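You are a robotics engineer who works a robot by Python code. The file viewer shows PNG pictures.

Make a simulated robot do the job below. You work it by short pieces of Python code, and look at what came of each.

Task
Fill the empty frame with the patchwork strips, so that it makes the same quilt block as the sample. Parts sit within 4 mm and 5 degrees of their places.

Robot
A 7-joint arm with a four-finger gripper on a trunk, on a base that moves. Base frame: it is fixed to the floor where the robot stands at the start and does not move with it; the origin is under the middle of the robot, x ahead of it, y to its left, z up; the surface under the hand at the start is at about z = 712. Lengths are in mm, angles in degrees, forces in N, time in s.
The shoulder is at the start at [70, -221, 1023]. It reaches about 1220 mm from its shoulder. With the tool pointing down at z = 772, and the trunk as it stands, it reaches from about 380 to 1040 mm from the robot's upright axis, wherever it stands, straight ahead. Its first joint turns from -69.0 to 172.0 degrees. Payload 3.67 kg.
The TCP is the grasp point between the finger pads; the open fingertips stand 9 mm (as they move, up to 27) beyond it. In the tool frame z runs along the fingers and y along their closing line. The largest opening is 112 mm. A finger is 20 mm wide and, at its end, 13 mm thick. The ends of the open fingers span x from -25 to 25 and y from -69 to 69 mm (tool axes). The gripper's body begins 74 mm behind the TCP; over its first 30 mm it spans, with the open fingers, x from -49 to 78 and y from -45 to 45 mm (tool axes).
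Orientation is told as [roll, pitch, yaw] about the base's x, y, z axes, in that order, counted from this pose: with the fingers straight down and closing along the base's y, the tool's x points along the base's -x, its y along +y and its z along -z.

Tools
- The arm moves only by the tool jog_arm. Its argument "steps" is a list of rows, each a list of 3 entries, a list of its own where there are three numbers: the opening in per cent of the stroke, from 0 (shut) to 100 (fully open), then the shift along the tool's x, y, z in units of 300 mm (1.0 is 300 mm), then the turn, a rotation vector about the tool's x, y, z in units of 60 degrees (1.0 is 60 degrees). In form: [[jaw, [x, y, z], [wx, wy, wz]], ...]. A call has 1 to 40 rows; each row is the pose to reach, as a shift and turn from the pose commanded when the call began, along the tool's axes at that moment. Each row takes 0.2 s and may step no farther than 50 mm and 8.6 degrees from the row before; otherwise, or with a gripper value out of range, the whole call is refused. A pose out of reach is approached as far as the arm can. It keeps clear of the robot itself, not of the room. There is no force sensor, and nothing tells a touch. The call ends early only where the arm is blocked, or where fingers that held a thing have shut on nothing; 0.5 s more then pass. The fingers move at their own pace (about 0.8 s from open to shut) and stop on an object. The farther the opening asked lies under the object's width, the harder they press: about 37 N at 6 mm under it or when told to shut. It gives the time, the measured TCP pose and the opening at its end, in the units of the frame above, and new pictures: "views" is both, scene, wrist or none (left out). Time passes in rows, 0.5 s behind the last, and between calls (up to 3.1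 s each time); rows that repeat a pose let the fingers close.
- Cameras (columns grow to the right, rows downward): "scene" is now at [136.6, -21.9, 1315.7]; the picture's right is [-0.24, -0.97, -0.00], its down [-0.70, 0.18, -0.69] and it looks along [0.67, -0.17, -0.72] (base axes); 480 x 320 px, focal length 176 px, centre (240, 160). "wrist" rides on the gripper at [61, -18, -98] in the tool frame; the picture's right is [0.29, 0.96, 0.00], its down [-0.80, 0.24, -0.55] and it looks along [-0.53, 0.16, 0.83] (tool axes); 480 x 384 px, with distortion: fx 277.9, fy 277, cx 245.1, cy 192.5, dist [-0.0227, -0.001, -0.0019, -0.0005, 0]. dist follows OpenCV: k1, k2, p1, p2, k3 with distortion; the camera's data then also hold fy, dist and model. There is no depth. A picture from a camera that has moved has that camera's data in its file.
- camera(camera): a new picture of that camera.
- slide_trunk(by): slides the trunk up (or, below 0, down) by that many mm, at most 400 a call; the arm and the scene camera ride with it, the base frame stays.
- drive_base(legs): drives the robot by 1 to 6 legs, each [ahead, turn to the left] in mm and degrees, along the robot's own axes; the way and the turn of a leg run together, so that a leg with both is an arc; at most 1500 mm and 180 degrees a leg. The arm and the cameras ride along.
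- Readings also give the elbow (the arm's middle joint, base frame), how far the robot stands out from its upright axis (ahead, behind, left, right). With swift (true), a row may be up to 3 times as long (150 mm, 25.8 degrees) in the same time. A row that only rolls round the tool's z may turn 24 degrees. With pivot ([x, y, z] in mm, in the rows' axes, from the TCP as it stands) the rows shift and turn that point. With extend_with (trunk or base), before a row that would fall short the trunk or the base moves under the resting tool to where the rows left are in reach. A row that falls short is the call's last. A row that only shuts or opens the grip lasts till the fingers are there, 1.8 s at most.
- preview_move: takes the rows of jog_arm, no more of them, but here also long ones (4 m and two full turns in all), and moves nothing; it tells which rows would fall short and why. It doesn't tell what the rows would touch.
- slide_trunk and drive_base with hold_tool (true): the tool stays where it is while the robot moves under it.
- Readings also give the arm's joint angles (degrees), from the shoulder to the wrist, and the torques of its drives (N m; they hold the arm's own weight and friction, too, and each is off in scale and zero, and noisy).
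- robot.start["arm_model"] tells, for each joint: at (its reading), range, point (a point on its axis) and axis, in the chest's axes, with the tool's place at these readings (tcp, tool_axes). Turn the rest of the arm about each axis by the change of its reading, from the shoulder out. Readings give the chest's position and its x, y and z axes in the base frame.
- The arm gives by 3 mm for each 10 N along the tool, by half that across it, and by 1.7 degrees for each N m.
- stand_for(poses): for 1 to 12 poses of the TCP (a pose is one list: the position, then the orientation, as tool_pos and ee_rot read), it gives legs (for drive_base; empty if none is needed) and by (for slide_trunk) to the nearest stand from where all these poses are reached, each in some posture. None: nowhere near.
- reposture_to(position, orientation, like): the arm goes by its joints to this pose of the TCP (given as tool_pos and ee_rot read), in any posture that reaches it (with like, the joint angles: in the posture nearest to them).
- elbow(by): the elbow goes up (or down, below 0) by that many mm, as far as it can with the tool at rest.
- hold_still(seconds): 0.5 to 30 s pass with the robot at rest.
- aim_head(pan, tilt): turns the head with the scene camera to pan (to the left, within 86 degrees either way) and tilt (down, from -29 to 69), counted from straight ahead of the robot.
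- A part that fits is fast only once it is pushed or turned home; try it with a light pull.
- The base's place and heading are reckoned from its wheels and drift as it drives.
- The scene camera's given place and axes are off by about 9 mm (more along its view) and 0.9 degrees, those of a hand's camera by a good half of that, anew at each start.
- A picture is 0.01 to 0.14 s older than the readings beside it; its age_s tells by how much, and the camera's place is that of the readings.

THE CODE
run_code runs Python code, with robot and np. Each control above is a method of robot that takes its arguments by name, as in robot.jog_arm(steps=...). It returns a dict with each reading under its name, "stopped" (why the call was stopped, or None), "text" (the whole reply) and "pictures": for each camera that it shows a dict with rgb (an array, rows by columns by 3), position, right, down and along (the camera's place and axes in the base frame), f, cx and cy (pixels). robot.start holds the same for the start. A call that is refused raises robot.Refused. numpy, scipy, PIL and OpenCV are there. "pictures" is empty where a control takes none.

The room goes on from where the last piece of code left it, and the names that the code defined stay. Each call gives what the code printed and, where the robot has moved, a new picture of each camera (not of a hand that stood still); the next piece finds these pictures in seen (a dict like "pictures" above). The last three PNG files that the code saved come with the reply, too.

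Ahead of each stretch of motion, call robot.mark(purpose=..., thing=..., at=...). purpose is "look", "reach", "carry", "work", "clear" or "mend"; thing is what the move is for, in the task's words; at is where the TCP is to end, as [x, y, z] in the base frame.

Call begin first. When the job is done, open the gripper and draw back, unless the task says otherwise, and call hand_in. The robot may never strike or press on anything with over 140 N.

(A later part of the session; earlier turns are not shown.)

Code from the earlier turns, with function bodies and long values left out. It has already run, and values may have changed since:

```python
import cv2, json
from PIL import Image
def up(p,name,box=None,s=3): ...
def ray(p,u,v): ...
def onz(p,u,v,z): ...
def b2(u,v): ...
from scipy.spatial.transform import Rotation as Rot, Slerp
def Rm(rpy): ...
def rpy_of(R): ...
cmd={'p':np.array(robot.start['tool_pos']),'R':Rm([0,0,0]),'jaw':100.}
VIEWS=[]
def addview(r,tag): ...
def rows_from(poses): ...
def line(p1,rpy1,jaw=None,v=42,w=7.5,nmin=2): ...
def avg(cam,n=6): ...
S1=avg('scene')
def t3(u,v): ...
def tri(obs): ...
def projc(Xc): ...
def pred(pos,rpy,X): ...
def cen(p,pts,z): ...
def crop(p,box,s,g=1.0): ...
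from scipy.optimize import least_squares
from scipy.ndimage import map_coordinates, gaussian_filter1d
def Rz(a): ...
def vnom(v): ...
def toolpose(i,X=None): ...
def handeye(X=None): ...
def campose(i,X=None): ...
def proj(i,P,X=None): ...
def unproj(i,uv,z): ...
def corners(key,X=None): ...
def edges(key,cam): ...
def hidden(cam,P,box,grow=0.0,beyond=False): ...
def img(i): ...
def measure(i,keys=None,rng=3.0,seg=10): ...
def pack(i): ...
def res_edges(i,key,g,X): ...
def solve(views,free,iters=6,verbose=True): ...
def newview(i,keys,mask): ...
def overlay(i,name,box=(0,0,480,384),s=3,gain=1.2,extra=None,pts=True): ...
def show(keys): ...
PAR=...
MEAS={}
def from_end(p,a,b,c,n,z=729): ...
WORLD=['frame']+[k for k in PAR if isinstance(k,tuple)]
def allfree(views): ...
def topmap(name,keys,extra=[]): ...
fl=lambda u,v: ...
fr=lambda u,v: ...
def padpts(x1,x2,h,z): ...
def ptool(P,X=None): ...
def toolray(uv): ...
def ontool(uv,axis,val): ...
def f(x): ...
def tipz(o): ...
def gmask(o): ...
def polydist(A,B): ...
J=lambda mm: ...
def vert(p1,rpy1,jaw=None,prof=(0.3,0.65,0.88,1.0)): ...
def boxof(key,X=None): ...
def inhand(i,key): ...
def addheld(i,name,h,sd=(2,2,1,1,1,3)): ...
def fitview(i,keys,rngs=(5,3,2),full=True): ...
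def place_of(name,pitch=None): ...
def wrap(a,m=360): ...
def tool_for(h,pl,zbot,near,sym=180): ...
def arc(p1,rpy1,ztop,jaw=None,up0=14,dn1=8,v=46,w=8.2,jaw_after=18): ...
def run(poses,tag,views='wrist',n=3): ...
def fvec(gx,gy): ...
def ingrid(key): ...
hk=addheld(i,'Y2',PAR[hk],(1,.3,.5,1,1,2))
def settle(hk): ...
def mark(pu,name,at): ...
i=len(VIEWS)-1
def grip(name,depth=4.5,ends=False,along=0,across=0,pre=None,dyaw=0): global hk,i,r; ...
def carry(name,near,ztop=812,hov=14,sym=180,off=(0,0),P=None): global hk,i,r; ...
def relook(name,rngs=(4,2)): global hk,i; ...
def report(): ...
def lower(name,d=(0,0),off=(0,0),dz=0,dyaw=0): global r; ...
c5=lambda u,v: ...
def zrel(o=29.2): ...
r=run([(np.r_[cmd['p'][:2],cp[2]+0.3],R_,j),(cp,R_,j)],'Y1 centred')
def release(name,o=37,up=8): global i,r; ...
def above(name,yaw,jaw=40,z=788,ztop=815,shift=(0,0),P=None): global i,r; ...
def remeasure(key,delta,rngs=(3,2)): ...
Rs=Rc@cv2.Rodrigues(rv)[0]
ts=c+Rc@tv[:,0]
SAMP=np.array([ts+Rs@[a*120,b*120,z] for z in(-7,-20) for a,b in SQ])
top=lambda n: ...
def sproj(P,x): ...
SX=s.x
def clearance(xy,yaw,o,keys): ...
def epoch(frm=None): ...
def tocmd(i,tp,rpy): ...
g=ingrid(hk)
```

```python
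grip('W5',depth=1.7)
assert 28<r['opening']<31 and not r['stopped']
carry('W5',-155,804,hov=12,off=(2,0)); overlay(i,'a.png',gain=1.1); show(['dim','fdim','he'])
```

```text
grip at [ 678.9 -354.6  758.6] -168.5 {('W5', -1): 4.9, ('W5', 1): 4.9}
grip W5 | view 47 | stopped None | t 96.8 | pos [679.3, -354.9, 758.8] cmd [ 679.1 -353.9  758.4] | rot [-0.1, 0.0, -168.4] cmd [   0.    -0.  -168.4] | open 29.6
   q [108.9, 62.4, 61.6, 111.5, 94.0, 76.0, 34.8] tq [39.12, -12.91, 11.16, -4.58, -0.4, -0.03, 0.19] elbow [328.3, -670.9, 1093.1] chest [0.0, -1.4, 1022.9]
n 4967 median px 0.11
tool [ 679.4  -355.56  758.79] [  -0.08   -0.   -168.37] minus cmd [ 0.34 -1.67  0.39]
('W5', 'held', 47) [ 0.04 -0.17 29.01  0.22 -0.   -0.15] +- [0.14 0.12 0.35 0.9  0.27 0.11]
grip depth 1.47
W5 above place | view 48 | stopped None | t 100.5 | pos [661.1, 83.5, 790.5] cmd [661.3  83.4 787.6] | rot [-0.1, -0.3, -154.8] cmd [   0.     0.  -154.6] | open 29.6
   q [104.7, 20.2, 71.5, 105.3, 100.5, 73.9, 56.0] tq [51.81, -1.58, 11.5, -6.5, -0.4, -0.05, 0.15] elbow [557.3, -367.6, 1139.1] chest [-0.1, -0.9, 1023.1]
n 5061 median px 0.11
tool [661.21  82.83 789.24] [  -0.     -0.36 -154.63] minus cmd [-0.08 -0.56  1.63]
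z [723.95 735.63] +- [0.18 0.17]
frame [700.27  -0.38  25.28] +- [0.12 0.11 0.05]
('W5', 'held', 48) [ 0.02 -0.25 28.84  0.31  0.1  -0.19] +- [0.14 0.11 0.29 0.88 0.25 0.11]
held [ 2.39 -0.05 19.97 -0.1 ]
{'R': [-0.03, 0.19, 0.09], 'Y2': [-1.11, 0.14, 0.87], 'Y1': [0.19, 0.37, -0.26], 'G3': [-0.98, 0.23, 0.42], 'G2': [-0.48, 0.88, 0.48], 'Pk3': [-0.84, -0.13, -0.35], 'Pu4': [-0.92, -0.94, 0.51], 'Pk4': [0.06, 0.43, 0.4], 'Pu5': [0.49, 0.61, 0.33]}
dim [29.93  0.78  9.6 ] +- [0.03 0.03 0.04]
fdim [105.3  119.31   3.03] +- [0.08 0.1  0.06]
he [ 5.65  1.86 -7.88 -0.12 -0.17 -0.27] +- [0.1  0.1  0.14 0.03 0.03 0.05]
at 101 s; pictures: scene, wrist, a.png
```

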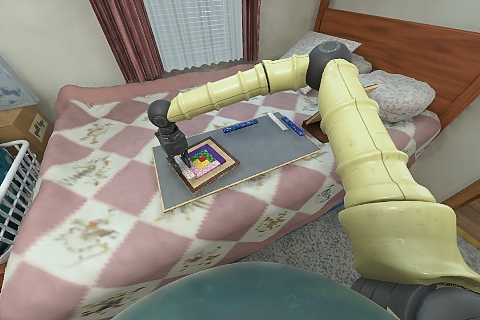

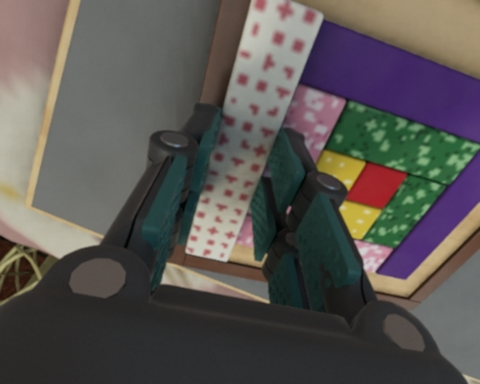

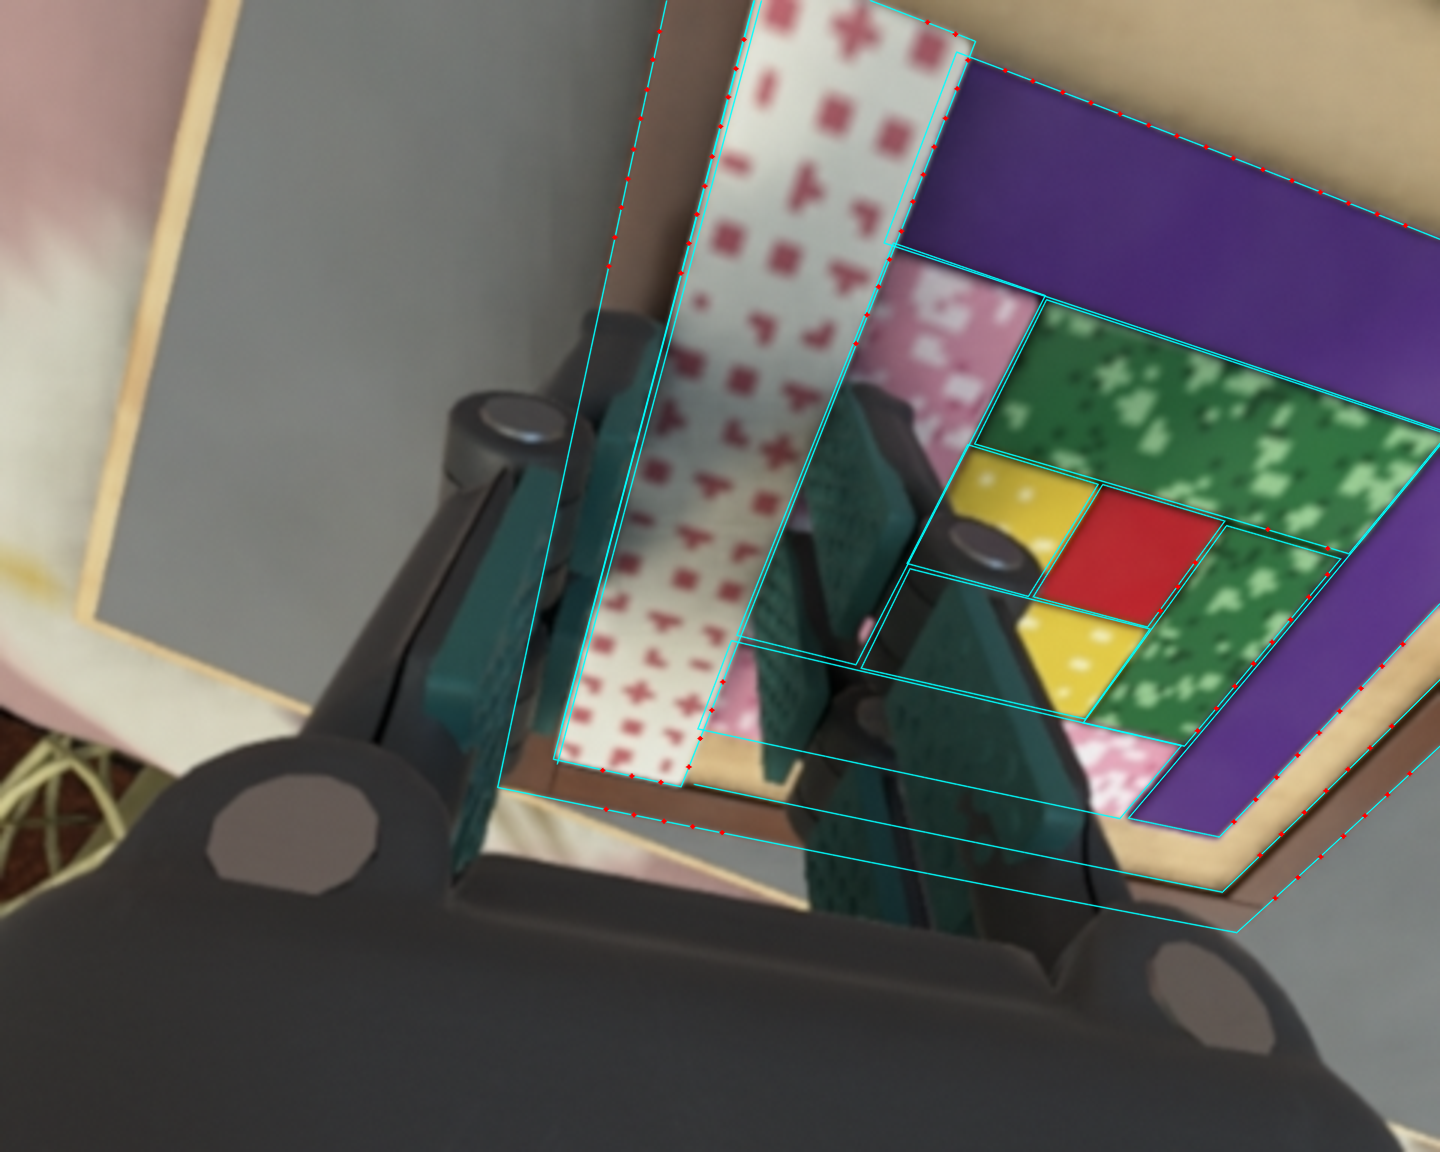

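```python
def rimgap(key):
    C=corners(key)[4:]; x,y,a=PAR['frame']; Q=((C-[x,y,0])@Rz(a+90))[:,:2]; G=PAR['fdim'][0]-np.abs(Q)
    return G[G<10].round(2)
epoch()
lower('W5',(-0.2,0.0),(2.4,0),dz=-0.3); g=ingrid(hk); print(rimgap(hk))
if rimgap(hk).min()>0.35 and abs(g[1])<0.8 and g[2]<8: release('W5',o=39)
overlay(i,'a.png',(160,0,480,300),4,pts=False,gain=1.2)
```

```text
W5 down | view 49 | stopped None | t 101.5 | pos [661.1, 79.9, 777.1] cmd [662.2  81.1 775.3] | rot [0.3, 0.1, -154.7] cmd [   0.     0.1 -154.5] | open 29.6
   q [104.2, 20.2, 70.6, 105.5, 99.2, 73.0, 56.3] tq [52.05, -1.66, 10.6, -6.45, -0.53, -0.19, 0.11] elbow [558.5, -369.1, 1133.5] chest [-0.1, -0.8, 1023.1]
n 5151 median px 0.11
tool [662.1   79.86 775.73] [   0.27   -0.03 -154.6 ] minus cmd [-0.15 -1.2   0.42]
z [723.94 735.65] +- [0.18 0.17]
frame [700.26  -0.37  25.28] +- [0.11 0.11 0.05]
('W5', 'held', 49) [ 0.   -0.3  28.81  0.22  0.17 -0.19] +- [0.13 0.11 0.29 0.88 0.25 0.11]
held [-0.78  0.26  6.46 -0.06]
{'R': [-0.06, 0.18, 0.1], 'Y2': [-1.11, 0.15, 0.87], 'Y1': [0.18, 0.37, -0.26], 'G3': [-0.99, 0.26, 0.39], 'G2': [-0.6, 0.89, 0.51], 'Pk3': [-0.84, -0.13, -0.35], 'Pu4': [-1.09, -0.94, 0.51], 'Pk4': [0.03, 0.43, 0.4], 'Pu5': [0.47, 0.7, 0.25]}
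[1.86 1.69]
release W5 | view 50 | stopped None | t 102.5 | pos [660.2, 79.4, 784.1] cmd [662.2  81.1 783.3] | rot [0.2, 0.1, -154.7] cmd [   0.     0.1 -154.5] | open 38.7
   q [104.7, 20.4, 70.9, 105.7, 99.8, 73.4, 56.2] tq [49.78, -2.35, 10.13, -6.56, -0.57, -0.07, 0.13] elbow [557.0, -369.8, 1136.3] chest [-0.2, -0.9, 1023.1]
n 5250 median px 0.11
tool [661.38  79.45 784.41] [   0.25    0.01 -154.62] minus cmd [-0.87 -1.6   1.1 ]
{'R': [-0.07, 0.18, 0.11], 'Y2': [-1.12, 0.14, 0.87], 'Y1': [0.17, 0.38, -0.27], 'G3': [-0.98, 0.27, 0.37], 'G2': [-0.56, 0.89, 0.53], 'Pk3': [-0.84, 0.21, -0.32], 'Pu4': [-1.09, -0.94, 0.51], 'Pk4': [0.04, 0.42, 0.4], 'Pu5': [0.46, 0.72, 0.23], 'W5': [-1.12, 0.76, 0.08]}
at 103 s; pictures: scene, wrist, a.png
```

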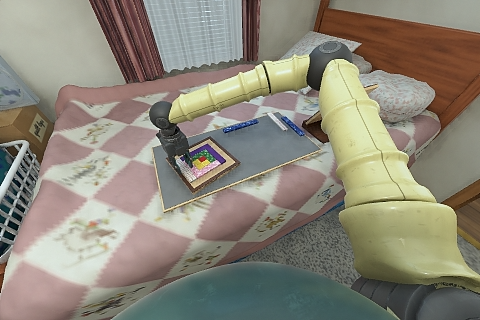

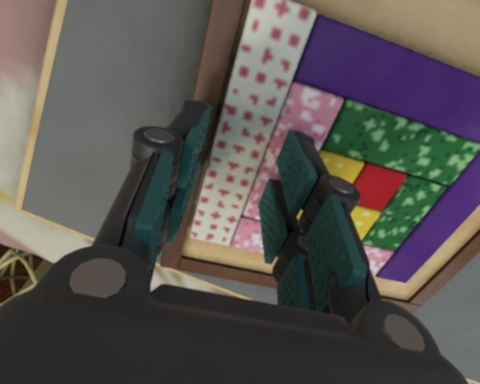

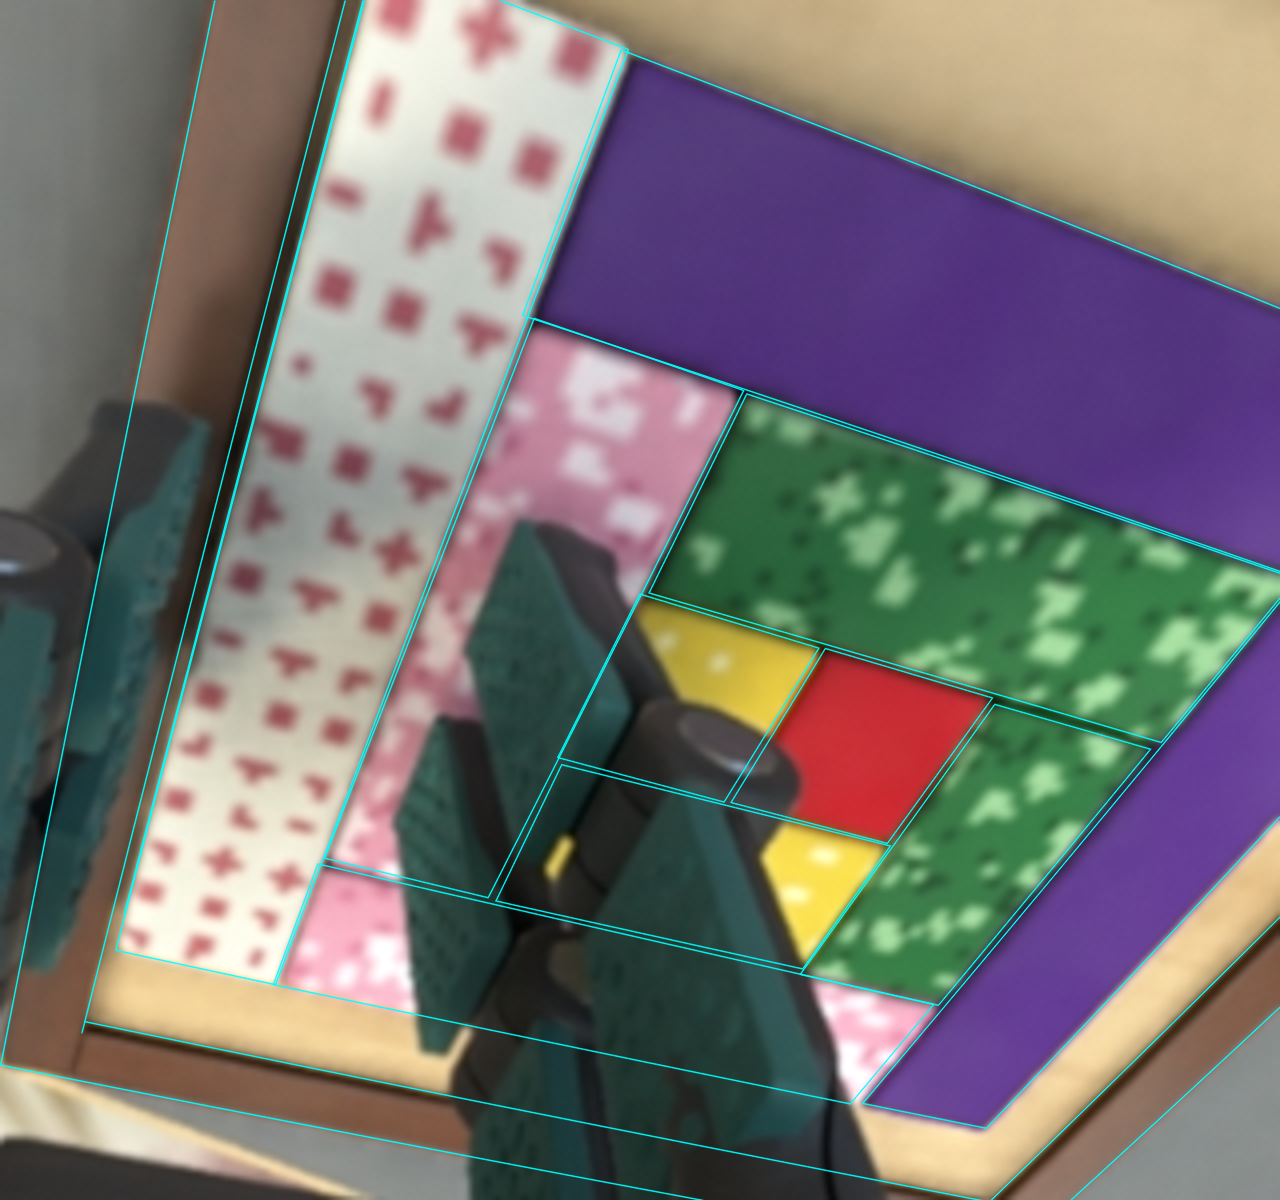

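```python
above('W6',-172.3,39,z=783,ztop=805)
grip('W6',depth=1.6)
assert 28<r['opening']<31 and not r['stopped']
carry('W6',-245,804,hov=12,off=(0,2.5)); overlay(i,'a.png',gain=1.1)
```

```text
above W6 | view 51 | stopped None | t 106.9 | pos [898.7, -442.9, 784.4] cmd [ 899.7 -442.3  783. ] | rot [0.0, 0.0, -172.4] cmd [   0.     0.  -172.3] | open 38.7
   q [102.0, 47.0, 66.8, 71.0, 102.6, 79.3, 13.5] tq [53.12, -8.12, 10.07, -7.53, -0.39, -0.09, 0.14] elbow [442.0, -578.1, 1089.6] chest [-0.1, -1.4, 1022.5]
n 5317 median px 0.11
tool [ 899.04 -443.6   784.35] [  -0.2     0.04 -172.39] minus cmd [-0.64 -1.33  1.35]
z [723.93 735.65] +- [0.18 0.17]
('W6', 'mat') [ 899.67 -443.17    7.63] +- [0.22 0.21 0.08]
grip at [ 899.7 -443.2  758.6] -172.4 {('W6', -1): 4.9, ('W6', 1): 4.9, ('B6', 1): 9.4}
grip W6 | view 52 | stopped None | t 108.6 | pos [900.0, -441.9, 758.4] cmd [ 900.3 -441.9  757.7] | rot [-0.1, 0.0, -172.4] cmd [   0.1   -0.  -172.3] | open 29.3
   q [100.4, 46.7, 66.4, 70.5, 102.5, 77.5, 13.4] tq [53.17, -8.76, 9.89, -7.78, -0.42, -0.08, 0.14] elbow [445.6, -575.8, 1076.3] chest [0.1, -1.5, 1022.5]
n 5360 median px 0.11
tool [ 900.3  -442.76  758.66] [  -0.11   -0.01 -172.35] minus cmd [ 0.03 -0.87  0.93]
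('W6', 'held', 52) [  -0.39   -0.07   29.42   -0.28   -0.39 -179.82] +- [0.8  0.13 0.47 0.9  0.33 0.11]
grip depth 1.57
W6 above place | view 53 | stopped None | t 112.7 | pos [610.6, -25.2, 787.7] cmd [610.9 -25.2 787.6] | rot [0.1, -0.1, 114.9] cmd [  0.    0.  115.1] | open 29.3
   q [110.3, 31.9, 65.3, 118.4, 99.5, 70.3, 146.2] tq [46.27, -4.69, 9.63, -7.19, -0.46, -0.24, 0.08] elbow [501.9, -465.4, 1168.0] chest [-0.1, -1.0, 1022.4]
n 5436 median px 0.11
tool [611.01 -27.12 788.15] [  0.01  -0.26 115.01] minus cmd [ 0.11 -1.9   0.5 ]
z [723.89 735.65] +- [0.18 0.17]
frame [700.25  -0.34  25.28] +- [0.11 0.11 0.05]
('W6', 'held', 53) [  -0.35   -0.05   29.19   -0.49   -0.59 -179.77] +- [0.74 0.11 0.36 0.88 0.33 0.11]
held [-0.59  2.33 18.5  -0.03]
{'R': [-0.06, 0.18, 0.07], 'Y2': [-1.12, 0.11, 0.88], 'Y1': [0.18, 0.38, -0.28], 'G3': [-0.98, 0.26, 0.39], 'G2': [-0.59, 0.51, 0.37], 'Pk3': [-0.84, 0.2, -0.32], 'Pu4': [-0.98, -0.86, 0.38], 'Pk4': [0.06, 0.38, 0.44], 'Pu5': [0.44, 0.7, 0.22], 'W5': [-1.07, 0.75, 0.08]}
at 113 s; pictures: scene, wrist, b.png, a.png
```

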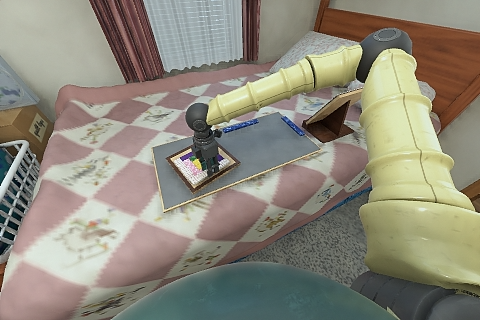

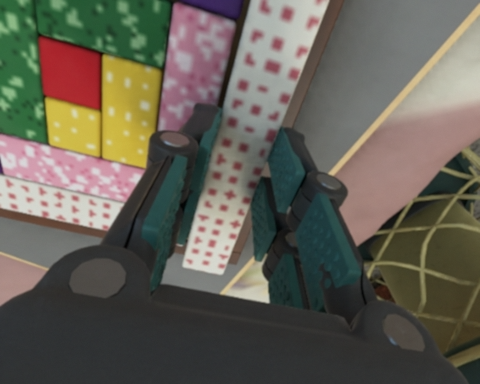

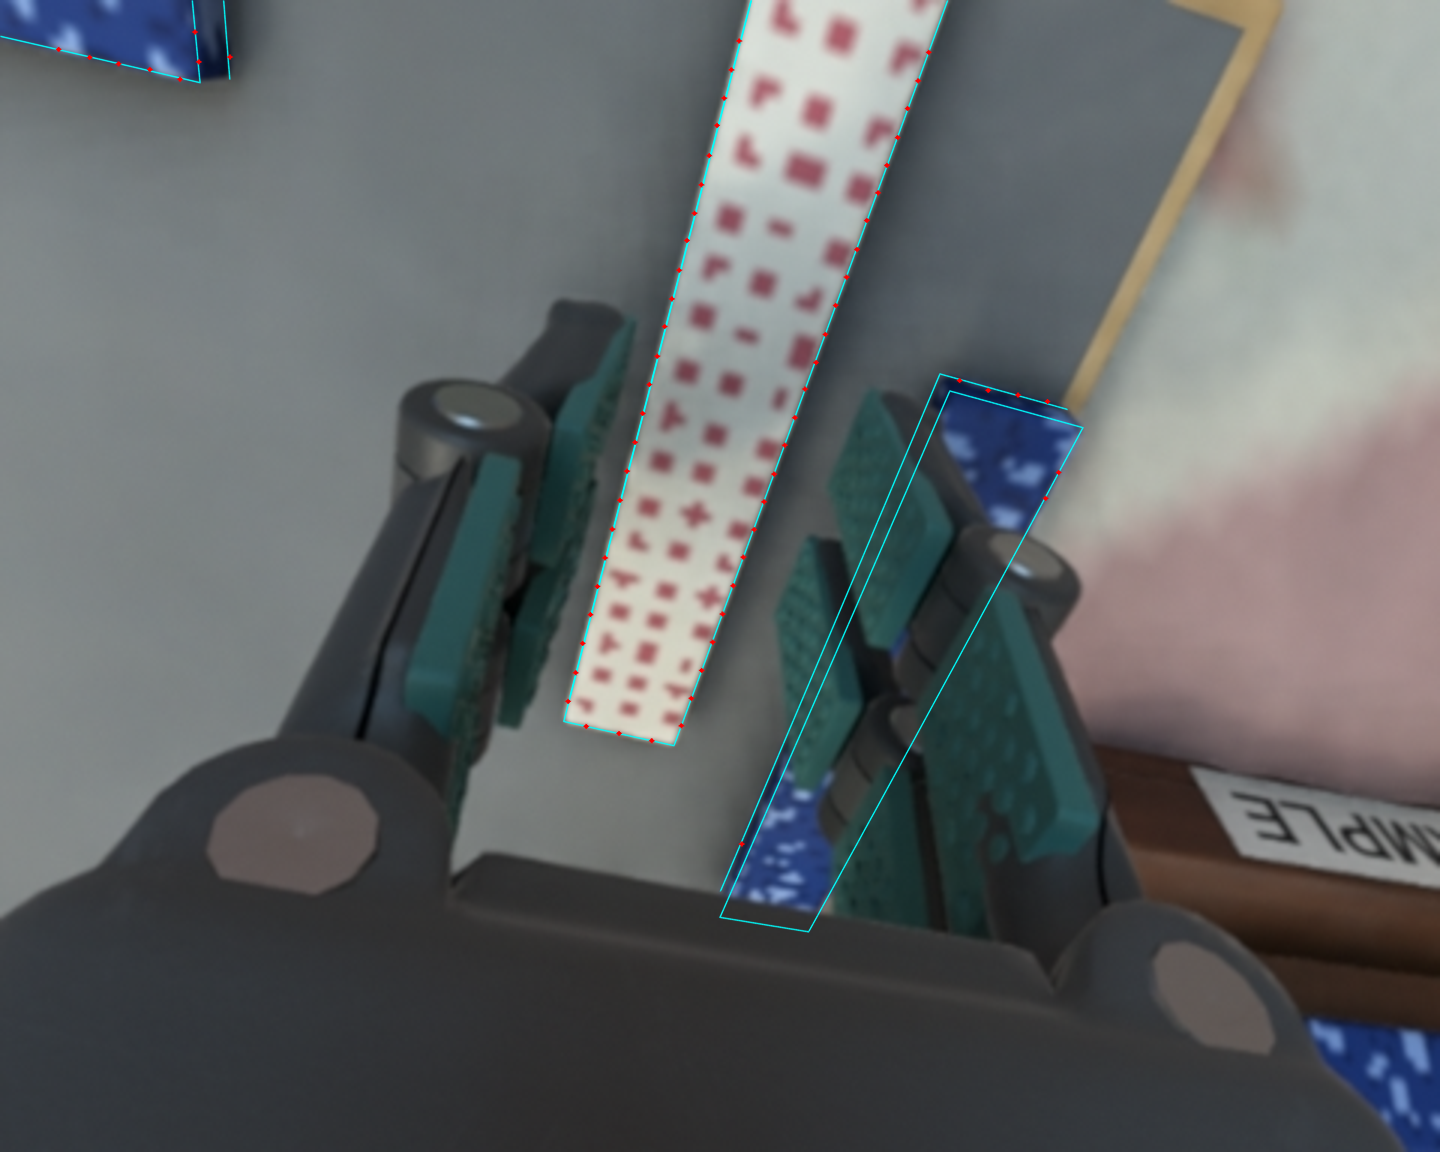

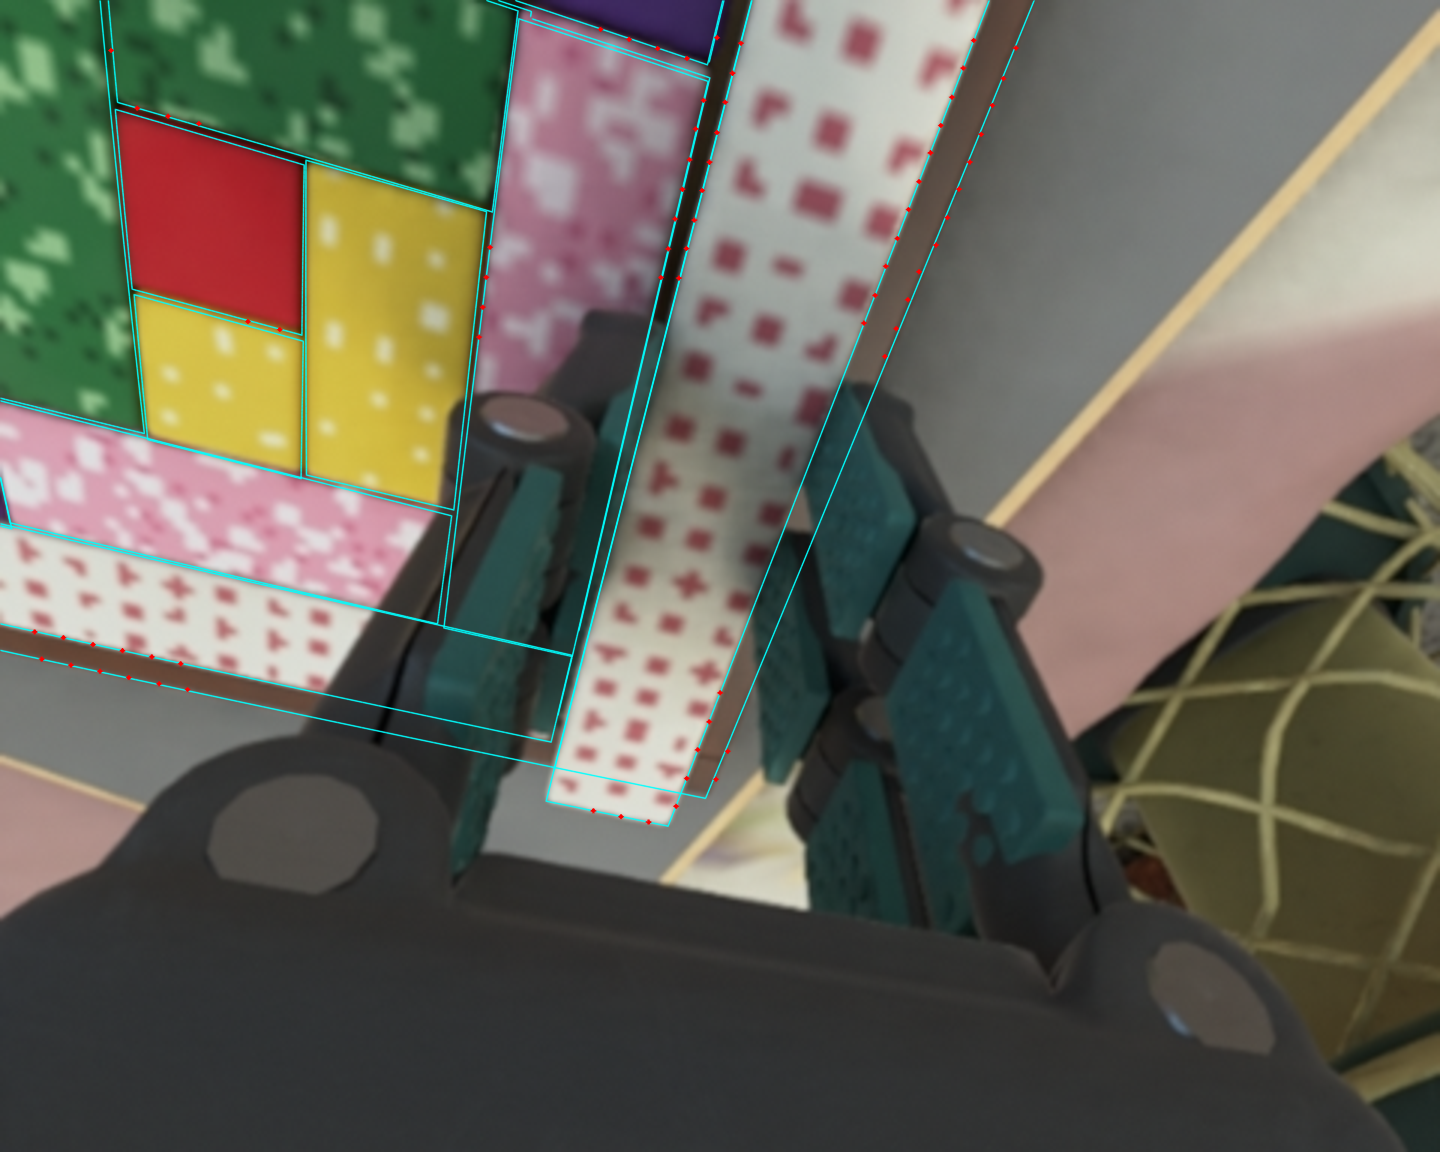

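```python
def rect(i,key,res=0.25):
    c,R,h=boxof(key); xs=np.arange(-h[0],h[0],res); ys=np.arange(-11,11,res); X,Y=np.meshgrid(xs,ys)
    P=np.stack([X,Y,np.full_like(X,h[2])],-1)@R.T+c; uv=proj(i,P); I=img(i).mean(2)
    ok=(uv[...,0]>1)&(uv[...,0]<478)&(uv[...,1]>1)&(uv[...,1]<382)
    ok&=~VIEWS[i]['mask'][np.clip(uv[...,1].round().astype(int),0,383),np.clip(uv[...,0].round().astype(int),0,479)]|(np.abs(Y)>8)
    A=map_coordinates(I,[uv[...,1],uv[...,0]],order=3,mode='nearest').astype(np.float32)
    A=cv2.GaussianBlur(A,(0,0),2)/cv2.GaussianBlur(A,(0,0),16)-1
    return xs,A,ok.mean(0)>0.97
def texshift(i0,k0,i1,k1):
    xs,A,oa=rect(i0,k0); _,B,ob=rect(i1,k1); out=[]
    for s in range(16,len(xs)-96,60):
        if not(oa[s-12:s+92].all() and ob[s-12:s+92].all()): continue
        m=cv2.matchTemplate(B[:,s-12:s+92],A[6:-6,s:s+80],cv2.TM_CCOEFF_NORMED); y,x=np.unravel_index(m.argmax(),m.shape)
        if m.max()<0.75 or x in(0,24) or y in(0,12): continue
        dx=x-12+0.5*(m[y,x-1]-m[y,x+1])/(m[y,x-1]-2*m[y,x]+m[y,x+1]); dy=y-6+0.5*(m[y-1,x]-m[y+1,x])/(m[y-1,x]-2*m[y,x]+m[y+1,x])
        out.append((xs[s+40],dx*.25,dy*.25))
    return np.array(out)
for j in(51,21,16,2): print(j,texshift(j,('W6','mat'),i,hk).round(2).T)
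```

```text
51 [[-75.37 -60.37 -45.37 -30.37 -15.37  -0.37  14.63  29.63  44.63]
 [  0.08   0.24   0.41   0.56   0.64   0.69   0.73   0.73   0.68]
 [  0.12   0.11   0.12   0.05   0.18   0.05  -0.05  -0.12  -0.16]]
21 [[44.63]
 [ 0.42]
 [ 0.57]]
16 [[14.63 29.63]
 [-0.01  0.01]
 [ 0.68  0.61]]
2 [[-75.37 -60.37 -45.37 -30.37 -15.37  -0.37  14.63  29.63  44.63]
 [ -0.71  -0.57  -0.4   -0.17  -0.12  -0.02   0.04   0.1    0.05]
 [  0.59   0.62   0.56   0.41   0.59   0.52   0.36   0.32   0.27]]
at 113 s; pictures: none, as the robot has not moved
```

```python
epoch()
lower('W6',(-0.4,-0.25),(0,2.8),dz=-0.3); g=ingrid(hk); print(rimgap(hk))
if rimgap(hk).min()>0.4 and g[0]>-1.3 and g[2]<8: release('W6',o=39)
overlay(i,'a.png',(0,0,360,300),4,pts=False,gain=1.2)
```

```text
W6 down | view 54 | stopped None | t 113.5 | pos [611.9, -24.3, 776.0] cmd [613.2 -24.  775.8] | rot [-0.1, 0.2, 115.0] cmd [ -0.    0.1 115.1] | open 29.3
   q [109.6, 31.4, 64.6, 118.2, 98.1, 69.5, 146.7] tq [47.03, -4.33, 9.72, -6.08, -0.63, -0.27, 0.13] elbow [510.5, -464.1, 1163.6] chest [-0.1, -0.9, 1022.4]
n 5497 median px 0.11
tool [612.79 -25.35 776.06] [ -0.04   0.03 114.96] minus cmd [-0.38 -1.37  0.25]
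z [723.9  735.68] +- [0.17 0.17]
frame [700.26  -0.32  25.27] +- [0.11 0.11 0.05]
('W6', 'held', 54) [  -0.33   -0.02   29.18   -0.49   -0.61 -179.77] +- [0.74 0.11 0.36 0.88 0.33 0.11]
held [ 0.06  0.    6.38 -0.08]
{'R': [-0.03, 0.18, 0.01], 'Y2': [-1.12, 0.1, 0.89], 'Y1': [0.19, 0.38, -0.28], 'G3': [-0.97, 0.26, 0.4], 'G2': [-0.66, 0.31, 0.46], 'Pk3': [-0.84, 0.2, -0.33], 'Pu4': [-0.97, -0.87, 0.38], 'Pk4': [0.06, 0.32, 0.46], 'Pu5': [0.42, 0.69, 0.22], 'W5': [-0.94, 0.74, 0.09]}
[0.93 1.04 0.78 0.97]
release W6 | view 55 | stopped None | t 114.5 | pos [614.2, -25.2, 784.8] cmd [613.2 -24.  783.8] | rot [-0.2, 0.2, 115.0] cmd [ -0.    0.1 115.1] | open 38.7
   q [110.2, 31.6, 64.9, 118.3, 98.8, 69.8, 146.4] tq [45.87, -4.82, 9.66, -7.15, -0.45, -0.18, 0.07] elbow [509.9, -464.9, 1166.8] chest [-0.2, -1.0, 1022.4]
n 5577 median px 0.11
tool [613.14 -25.98 784.96] [ -0.23   0.14 114.84] minus cmd [-0.03 -2.    1.15]
{'R': [-0.03, 0.19, -0.0], 'Y2': [-1.13, 0.09, 0.89], 'Y1': [0.19, 0.38, -0.29], 'G3': [-0.97, 0.26, 0.39], 'G2': [-0.56, 0.3, 0.56], 'Pk3': [-0.85, 0.19, -0.33], 'Pu4': [-0.96, -0.87, 0.37], 'Pk4': [0.07, 0.29, 0.42], 'Pu5': [0.41, 0.7, 0.22], 'W5': [-0.91, 0.73, 0.09], 'W6': [0.16, 0.11, -0.37]}
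at 115 s; pictures: scene, wrist, a.png
```

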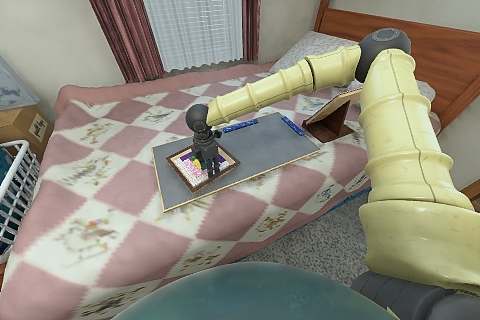

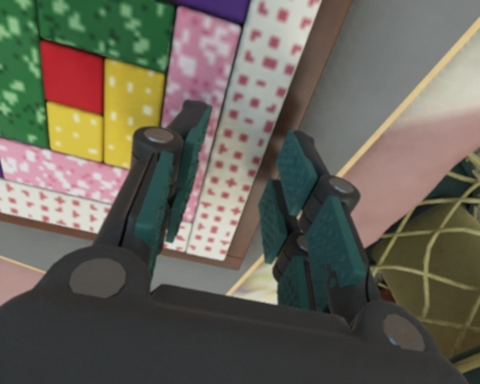

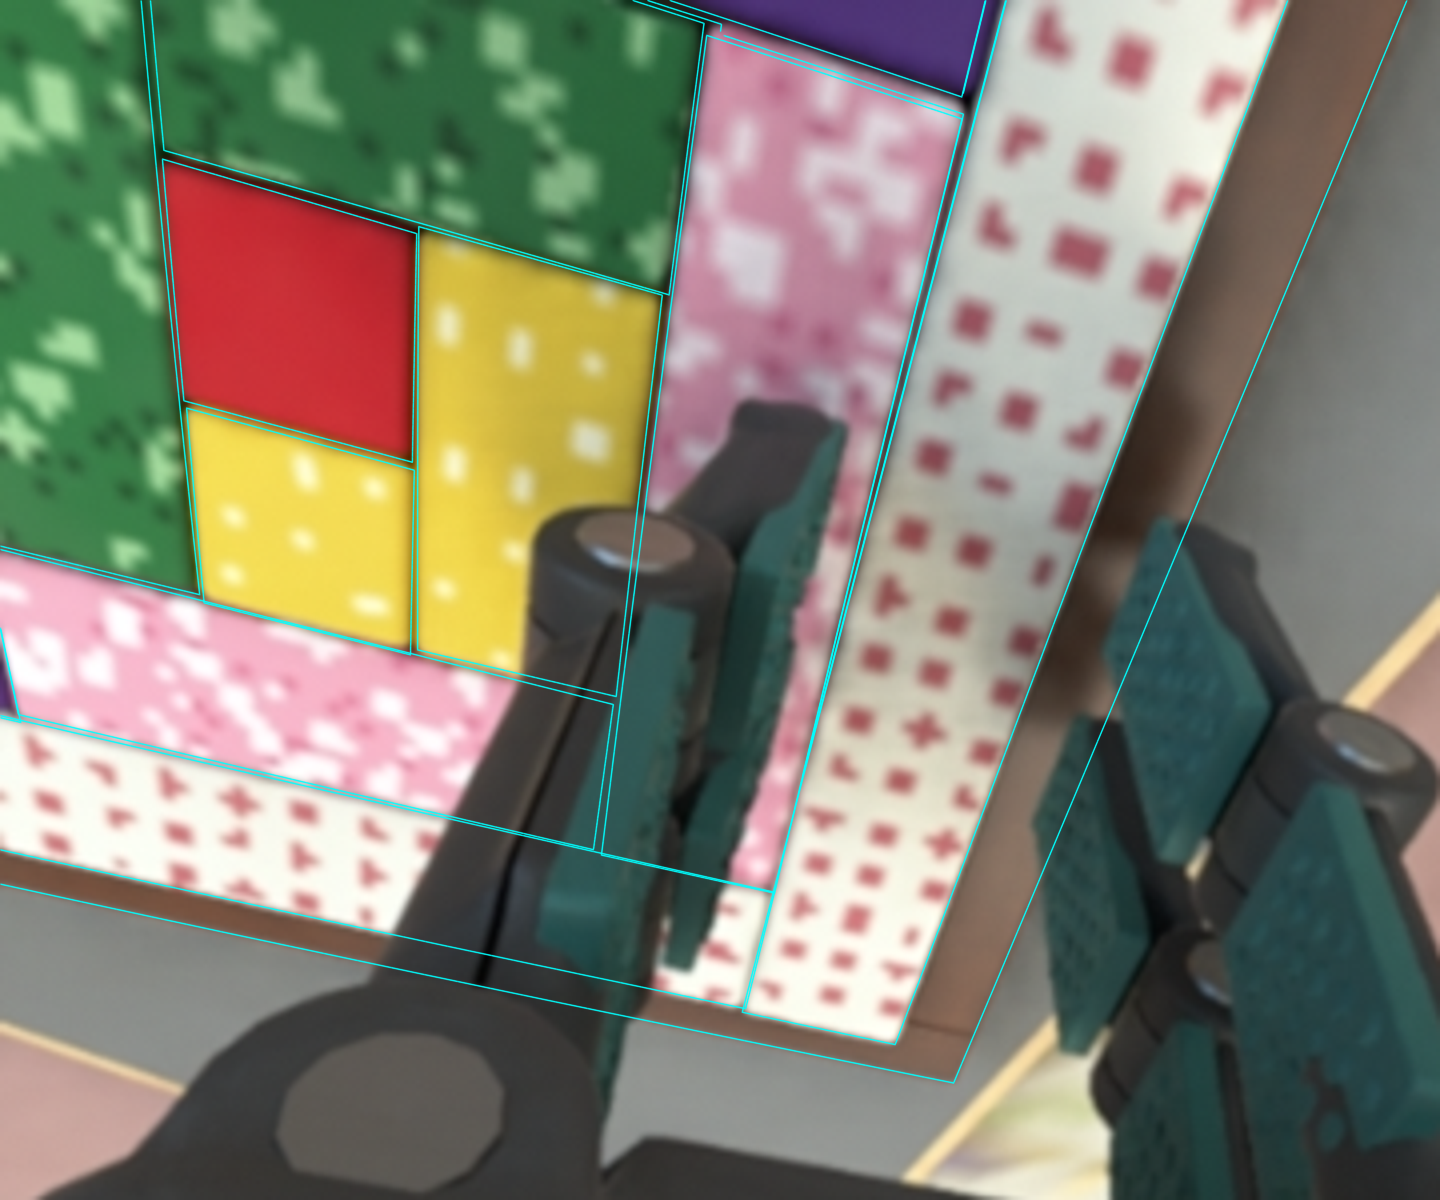

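```python
AM=robot.start['arm_model']
def fk(q,chest=np.array([0,-1,1022.4])):
    R=np.eye(3); t=np.zeros(3); pts=[];axs=[]
    for k in range(7):
        p=np.array(AM['point'][k]); a=np.array(AM['axis'][k]); a/=np.linalg.norm(a)
        pts.append(R@p+t+chest); axs.append(R@a)
        Rk=Rot.from_rotvec(a*(q[k]-AM['at'][k]),degrees=True).as_matrix(); t=t+R@(p-Rk@p); R=R@Rk
    return np.array(pts),np.array(axs),R@np.array(AM['tcp'])+t+chest,R@np.array(AM['tool_axes']).T
def ik(pos,yaw,ez,q0,chest=np.array([0,-1,1022.4])):
    def f(q):
        p,a,t,R=fk(q,chest); return np.r_[t-pos,Rot.from_matrix(R@Rm([0,0,yaw]).T).as_rotvec()*300,(p[3][2]-ez)*0.1]
    return least_squares(f,q0).x
SE=np.vstack([np.linspace(SAMP[a],SAMP[b],60) for a,b in((1,2),(2,3),(5,6),(6,7))]+[np.linspace(ts+Rs@[105,105,0],ts+Rs@[-105,105,0],60)])
def fdist(q,chest=np.array([0,-1,1022.4])):
    p,a,t,R=fk(q,chest); w=p[5]; s=np.clip((SE-w)@-a[4],0,480); d=np.linalg.norm(SE-(w-a[4]*s[:,None]),axis=1); return d.min().round(),s[d.argmin()].round()
for j in(27,52): print(j,fk(VIEWS[j]['q'])[2].round(),fk(VIEWS[j]['q'])[0][3].round(),fdist(VIEWS[j]['q']))
c,Rb,h=boxof(('B6','mat')); print(c)
for al in(0,15,30):
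    for ez in(1072,1150,1200,1250):
        q=ik(np.r_[(c+Rb@[al,0,0])[:2],758.5],-170.3,ez,VIEWS[52]['q']); print(al,ez,q.round(),fdist(q))
p,a,t,R=fk(VIEWS[1]['q']); im=np.array(crop(S1,(150,0,440,100),5))
for s_ in range(0,400,50):
    for rad,col in((40,(255,0,0)),):
        X=p[5]-a[4]*s_; d=X-S1['position']; n=np.cross(d,a[4]); n/=np.linalg.norm(n)
        for sg in(-1,1): cv2.circle(im,tuple(int(x) for x in (sproj(X+sg*rad*n,SX)-[150,0]+.5)*5),4,col,-1)
Image.fromarray(im).save('a.png')
```

```text
27 [ 682. -516.  759.] [ 250. -709. 1073.] (np.float64(72.0), np.float64(26.0))
52 [ 899. -442.  759.] [ 447. -578. 1077.] (np.float64(90.0), np.float64(231.0))
[ 839.88888171 -510.84593317  728.71723628]
0 1072 [102.  56.  67.  78.  99.  78.  10.] (np.float64(51.0), np.float64(153.0))
0 1150 [116.  50.  42.  78. 113.  68.   7.] (np.float64(79.0), np.float64(141.0))
0 1200 [122.  44.  27.  78. 125.  60.   2.] (np.float64(99.0), np.float64(128.0))
0 1250 [126.  34.  11.  78. 143.  52.  -7.] (np.float64(120.0), np.float64(107.0))
15 1072 [101.  54.  67.  75. 100.  78.   9.] (np.float64(54.0), np.float64(167.0))
15 1150 [115.  48.  42.  75. 115.  67.   5.] (np.float64(85.0), np.float64(154.0))
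15 1200 [121.  42.  26.  75. 127.  60.   1.] (np.float64(107.0), np.float64(139.0))
15 1250 [125.  31.   9.  75. 148.  52. -10.] (np.float64(132.0), np.float64(116.0))
30 1072 [101.  53.  67.  73. 101.  78.   8.] (np.float64(57.0), np.float64(181.0))
30 1150 [114.  46.  41.  73. 117.  67.   4.] (np.float64(92.0), np.float64(166.0))
30 1200 [120.  39.  25.  73. 131.  60.  -1.] (np.float64(116.0), np.float64(150.0))
30 1250 [124.  28.   6.  73. 154.  52. -14.] (np.float64(145.0), np.float64(122.0))
at 115 s; pictures: a.png
```

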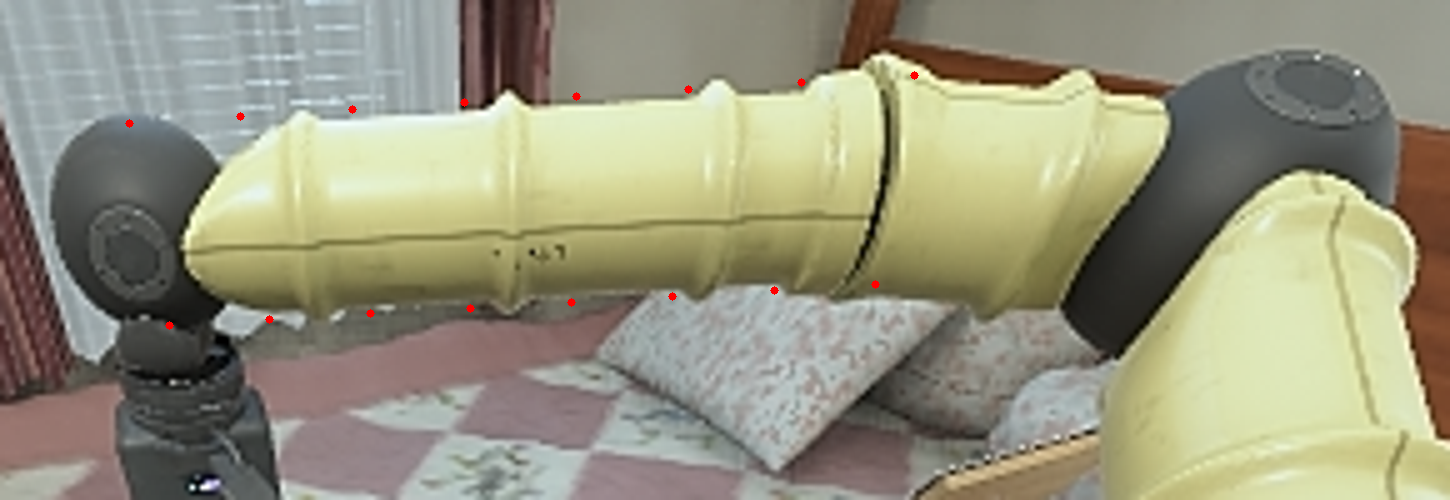

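```python
c,Rb,h=boxof(('B6','mat')); c=c+Rb@[10,0,0]; mark('reach','B6',[c[0],c[1],759])
P=arc([c[0],c[1]+1,798],[0,0,-170.3],820,jaw=J(38),up0=8,jaw_after=10)
P=[(a,b,cmd['jaw']) for a,b,_ in P]
print([fdist(ik(a,rpy_of(b)[2],1085,VIEWS[52]['q']))[0] for a,b,_ in P[-5:]])
print(robot.preview_move(steps=rows_from(P))['text'])
r=run(P,'above B6',views='none')
r=robot.elbow(by=80); print(r['text'],fdist(r['joint angles']))
r['pictures']={'wrist':avg('wrist',3)}; addview(r,'above B6'); i=len(VIEWS)-1
fitview(i,WORLD,(6,3,2)); show(['z',('B6','mat')]); overlay(i,'b.png',gain=1.1)
```

```text
[np.float64(126.0), np.float64(107.0), np.float64(94.0), np.float64(87.0), np.float64(81.0)]
every row is in reach
above B6 | view 55 | stopped None | t 118.9 | pos [849.0, -508.5, 798.6] cmd [ 849.8 -508.2  798. ] | rot [0.2, 0.0, -170.3] cmd [   0.     0.  -170.3] | open 38.7
   q [105.6, 55.0, 64.9, 77.0, 101.3, 80.2, 9.4] tq [49.55, -11.71, 10.55, -7.08, -0.45, -0.14, 0.17] elbow [386.4, -627.6, 1093.0] chest [0.1, -1.6, 1022.6]
time_s: 120.1
tool_pos: [848.4, -508.4, 799.7]
ee_rot: [0.2, 0.0, -170.3]
opening: 38.7
joint angles: [119.2, 48.4, 39.8, 77.0, 116.0, 69.3, 5.6]
joint torques: [48.17, -16.8, 9.15, -10.5, -0.47, 0.09, 0.24]
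elbow: [398.8, -597.5, 1172.7]
trunk travel left (down, up): [-471.0, 369.0]
robot x, y, heading: [1.8, 1.2, -0.1]
stands out: [931.0, 280.0, 300.0, 689.0]
chest position: [-0.1, -1.0, 1022.5]
chest axes: [[1.0, -0.0001, -0.0002], [0.0001, 1.0, 0.0003], [0.0002, -0.0003, 1.0]]
head pan, tilt: [-14.1, 46.2] (np.float64(115.0), np.float64(135.0))
n 5624 median px 0.11
tool [ 847.64 -509.53  800.6 ] [   0.1    -0.29 -170.24] minus cmd [-2.11 -1.31  2.6 ]
z [723.82 735.67] +- [0.17 0.16]
('B6', 'mat') [ 840.08 -510.86    9.34] +- [0.21 0.2  0.08]
at 120 s; pictures: scene, wrist, b.png
```

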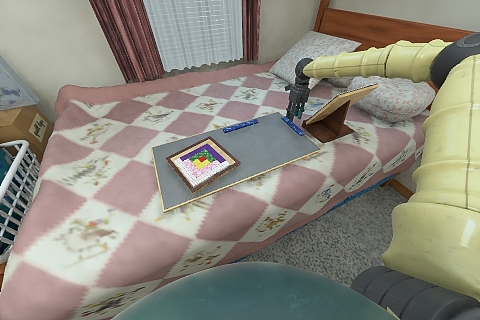

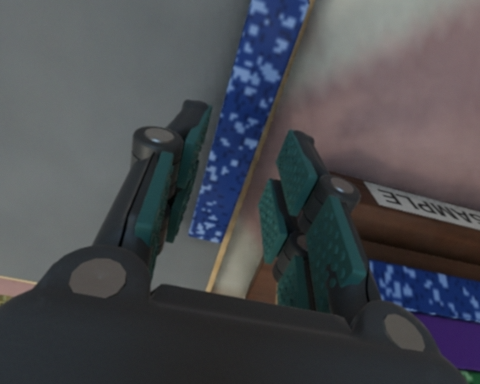

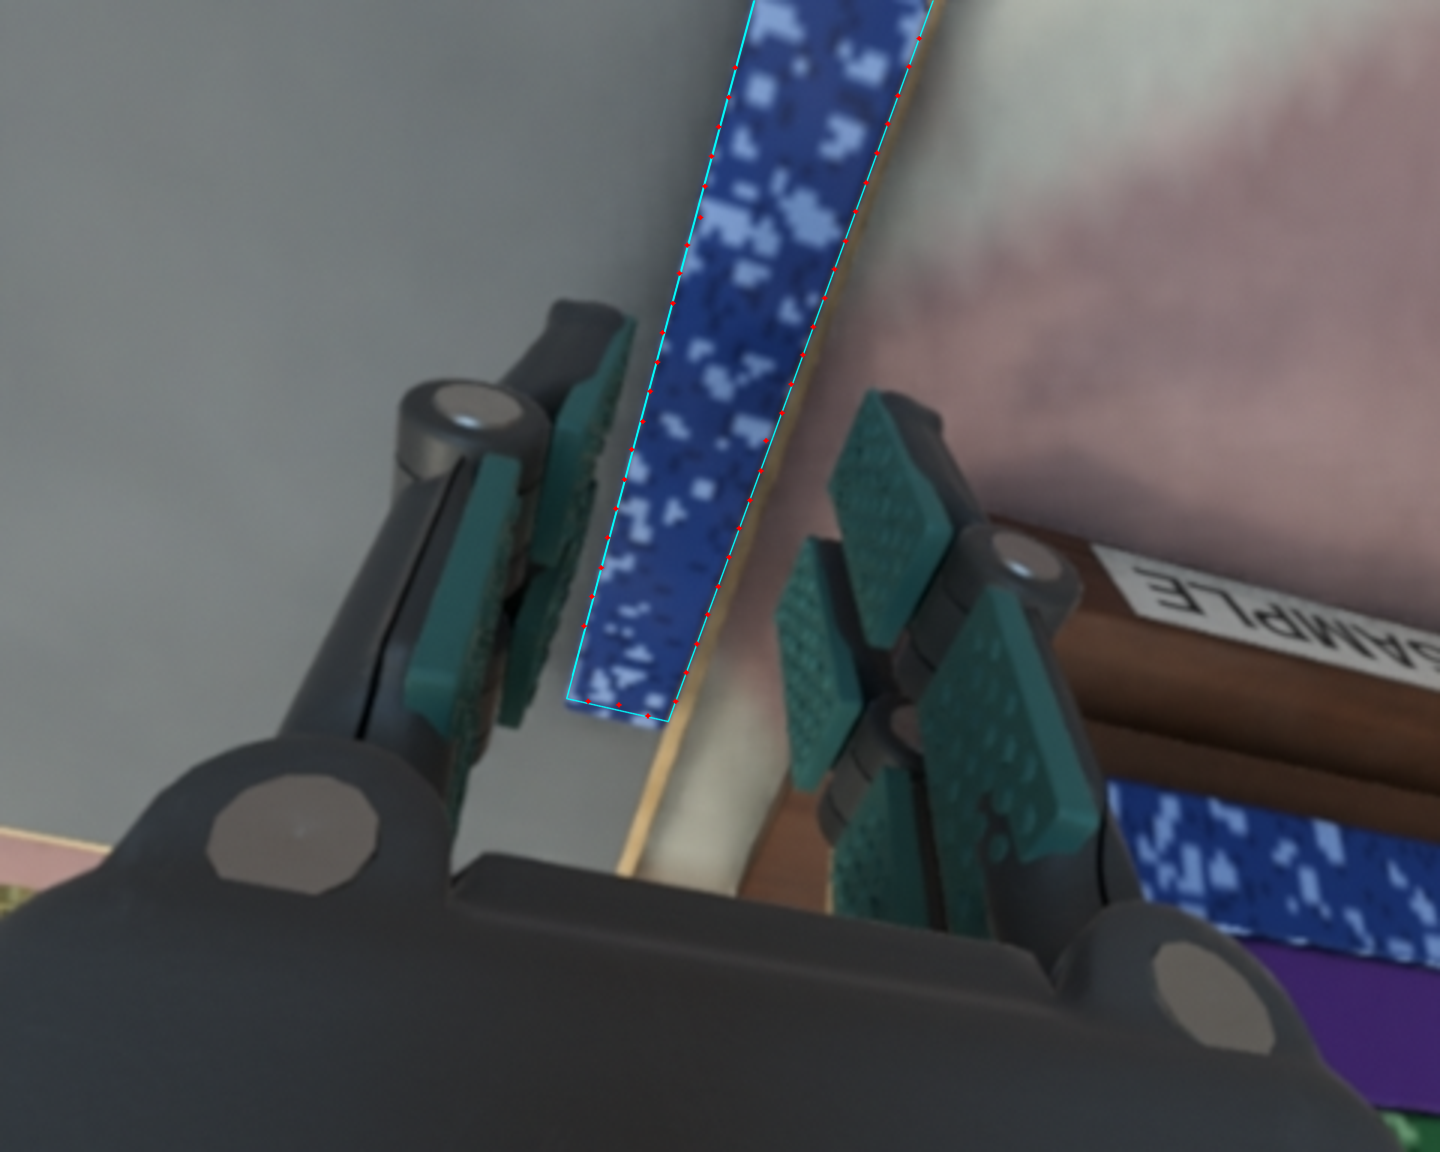

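```python
def resolve():
    vs=[j for j in range(len(VIEWS)) if 'keys' in VIEWS[j]]; solve(vs,allfree(vs)+['pad'],iters=3)
    p,R=toolpose(i); print('tool',p.round(2),rpy_of(R).round(2),'minus cmd',(p-VIEWS[i]['cp']).round(2))
PAR[('v',i)]=np.zeros(6); MEAS[i]=[m for m in MEAS[i] if (m[1],m[2])!=(3,0)]
resolve(); MEAS[i]=measure(i,rng=1.5); resolve()
print([(m[1],m[2],m[4].round(1)) for m in MEAS[i] if (m[1],m[2])==(3,0)])
for j in(3,26,41,2): print(j,texshift(j,('B6','mat'),i,('B6','mat')).round(2).T)
overlay(i,'b.png',(160,130,300,260),8,gain=1.3)
```

```text
n 5621 median px 0.11
tool [ 849.23 -509.43  799.48] [   0.1    -0.02 -170.22] minus cmd [-0.53 -1.21  1.48]
n 5624 median px 0.11
tool [ 849.26 -509.44  799.4 ] [   0.1    -0.01 -170.21] minus cmd [-0.5  -1.21  1.4 ]
[(3, 0, array([194.3, 236.9])), (3, 0, array([204.3, 239.4])), (3, 0, array([214.3, 241.8]))]
3 [[-75.36 -60.36 -45.36 -30.36 -15.36  -0.36  14.64  29.64  44.64]
 [ -0.54  -0.49  -0.46  -0.33  -0.3   -0.29  -0.24  -0.14  -0.13]
 [ -0.37  -0.38  -0.31  -0.18  -0.25  -0.36  -0.28  -0.27  -0.23]]
26 [[-75.36]
 [ -1.06]
 [  0.34]]
41 [[-75.36 -60.36]
 [ -0.87  -0.87]
 [  0.66   0.7 ]]
2 [[-75.36 -60.36 -45.36 -30.36 -15.36  -0.36  14.64  29.64  44.64  59.64]
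 [ -0.58  -0.54  -0.38  -0.21  -0.29  -0.28  -0.3   -0.15  -0.17  -0.26]
 [  0.78   0.85   1.06   1.19   1.09   0.84   0.77   0.69   0.92   1.07]]
at 120 s; pictures: b.png
```

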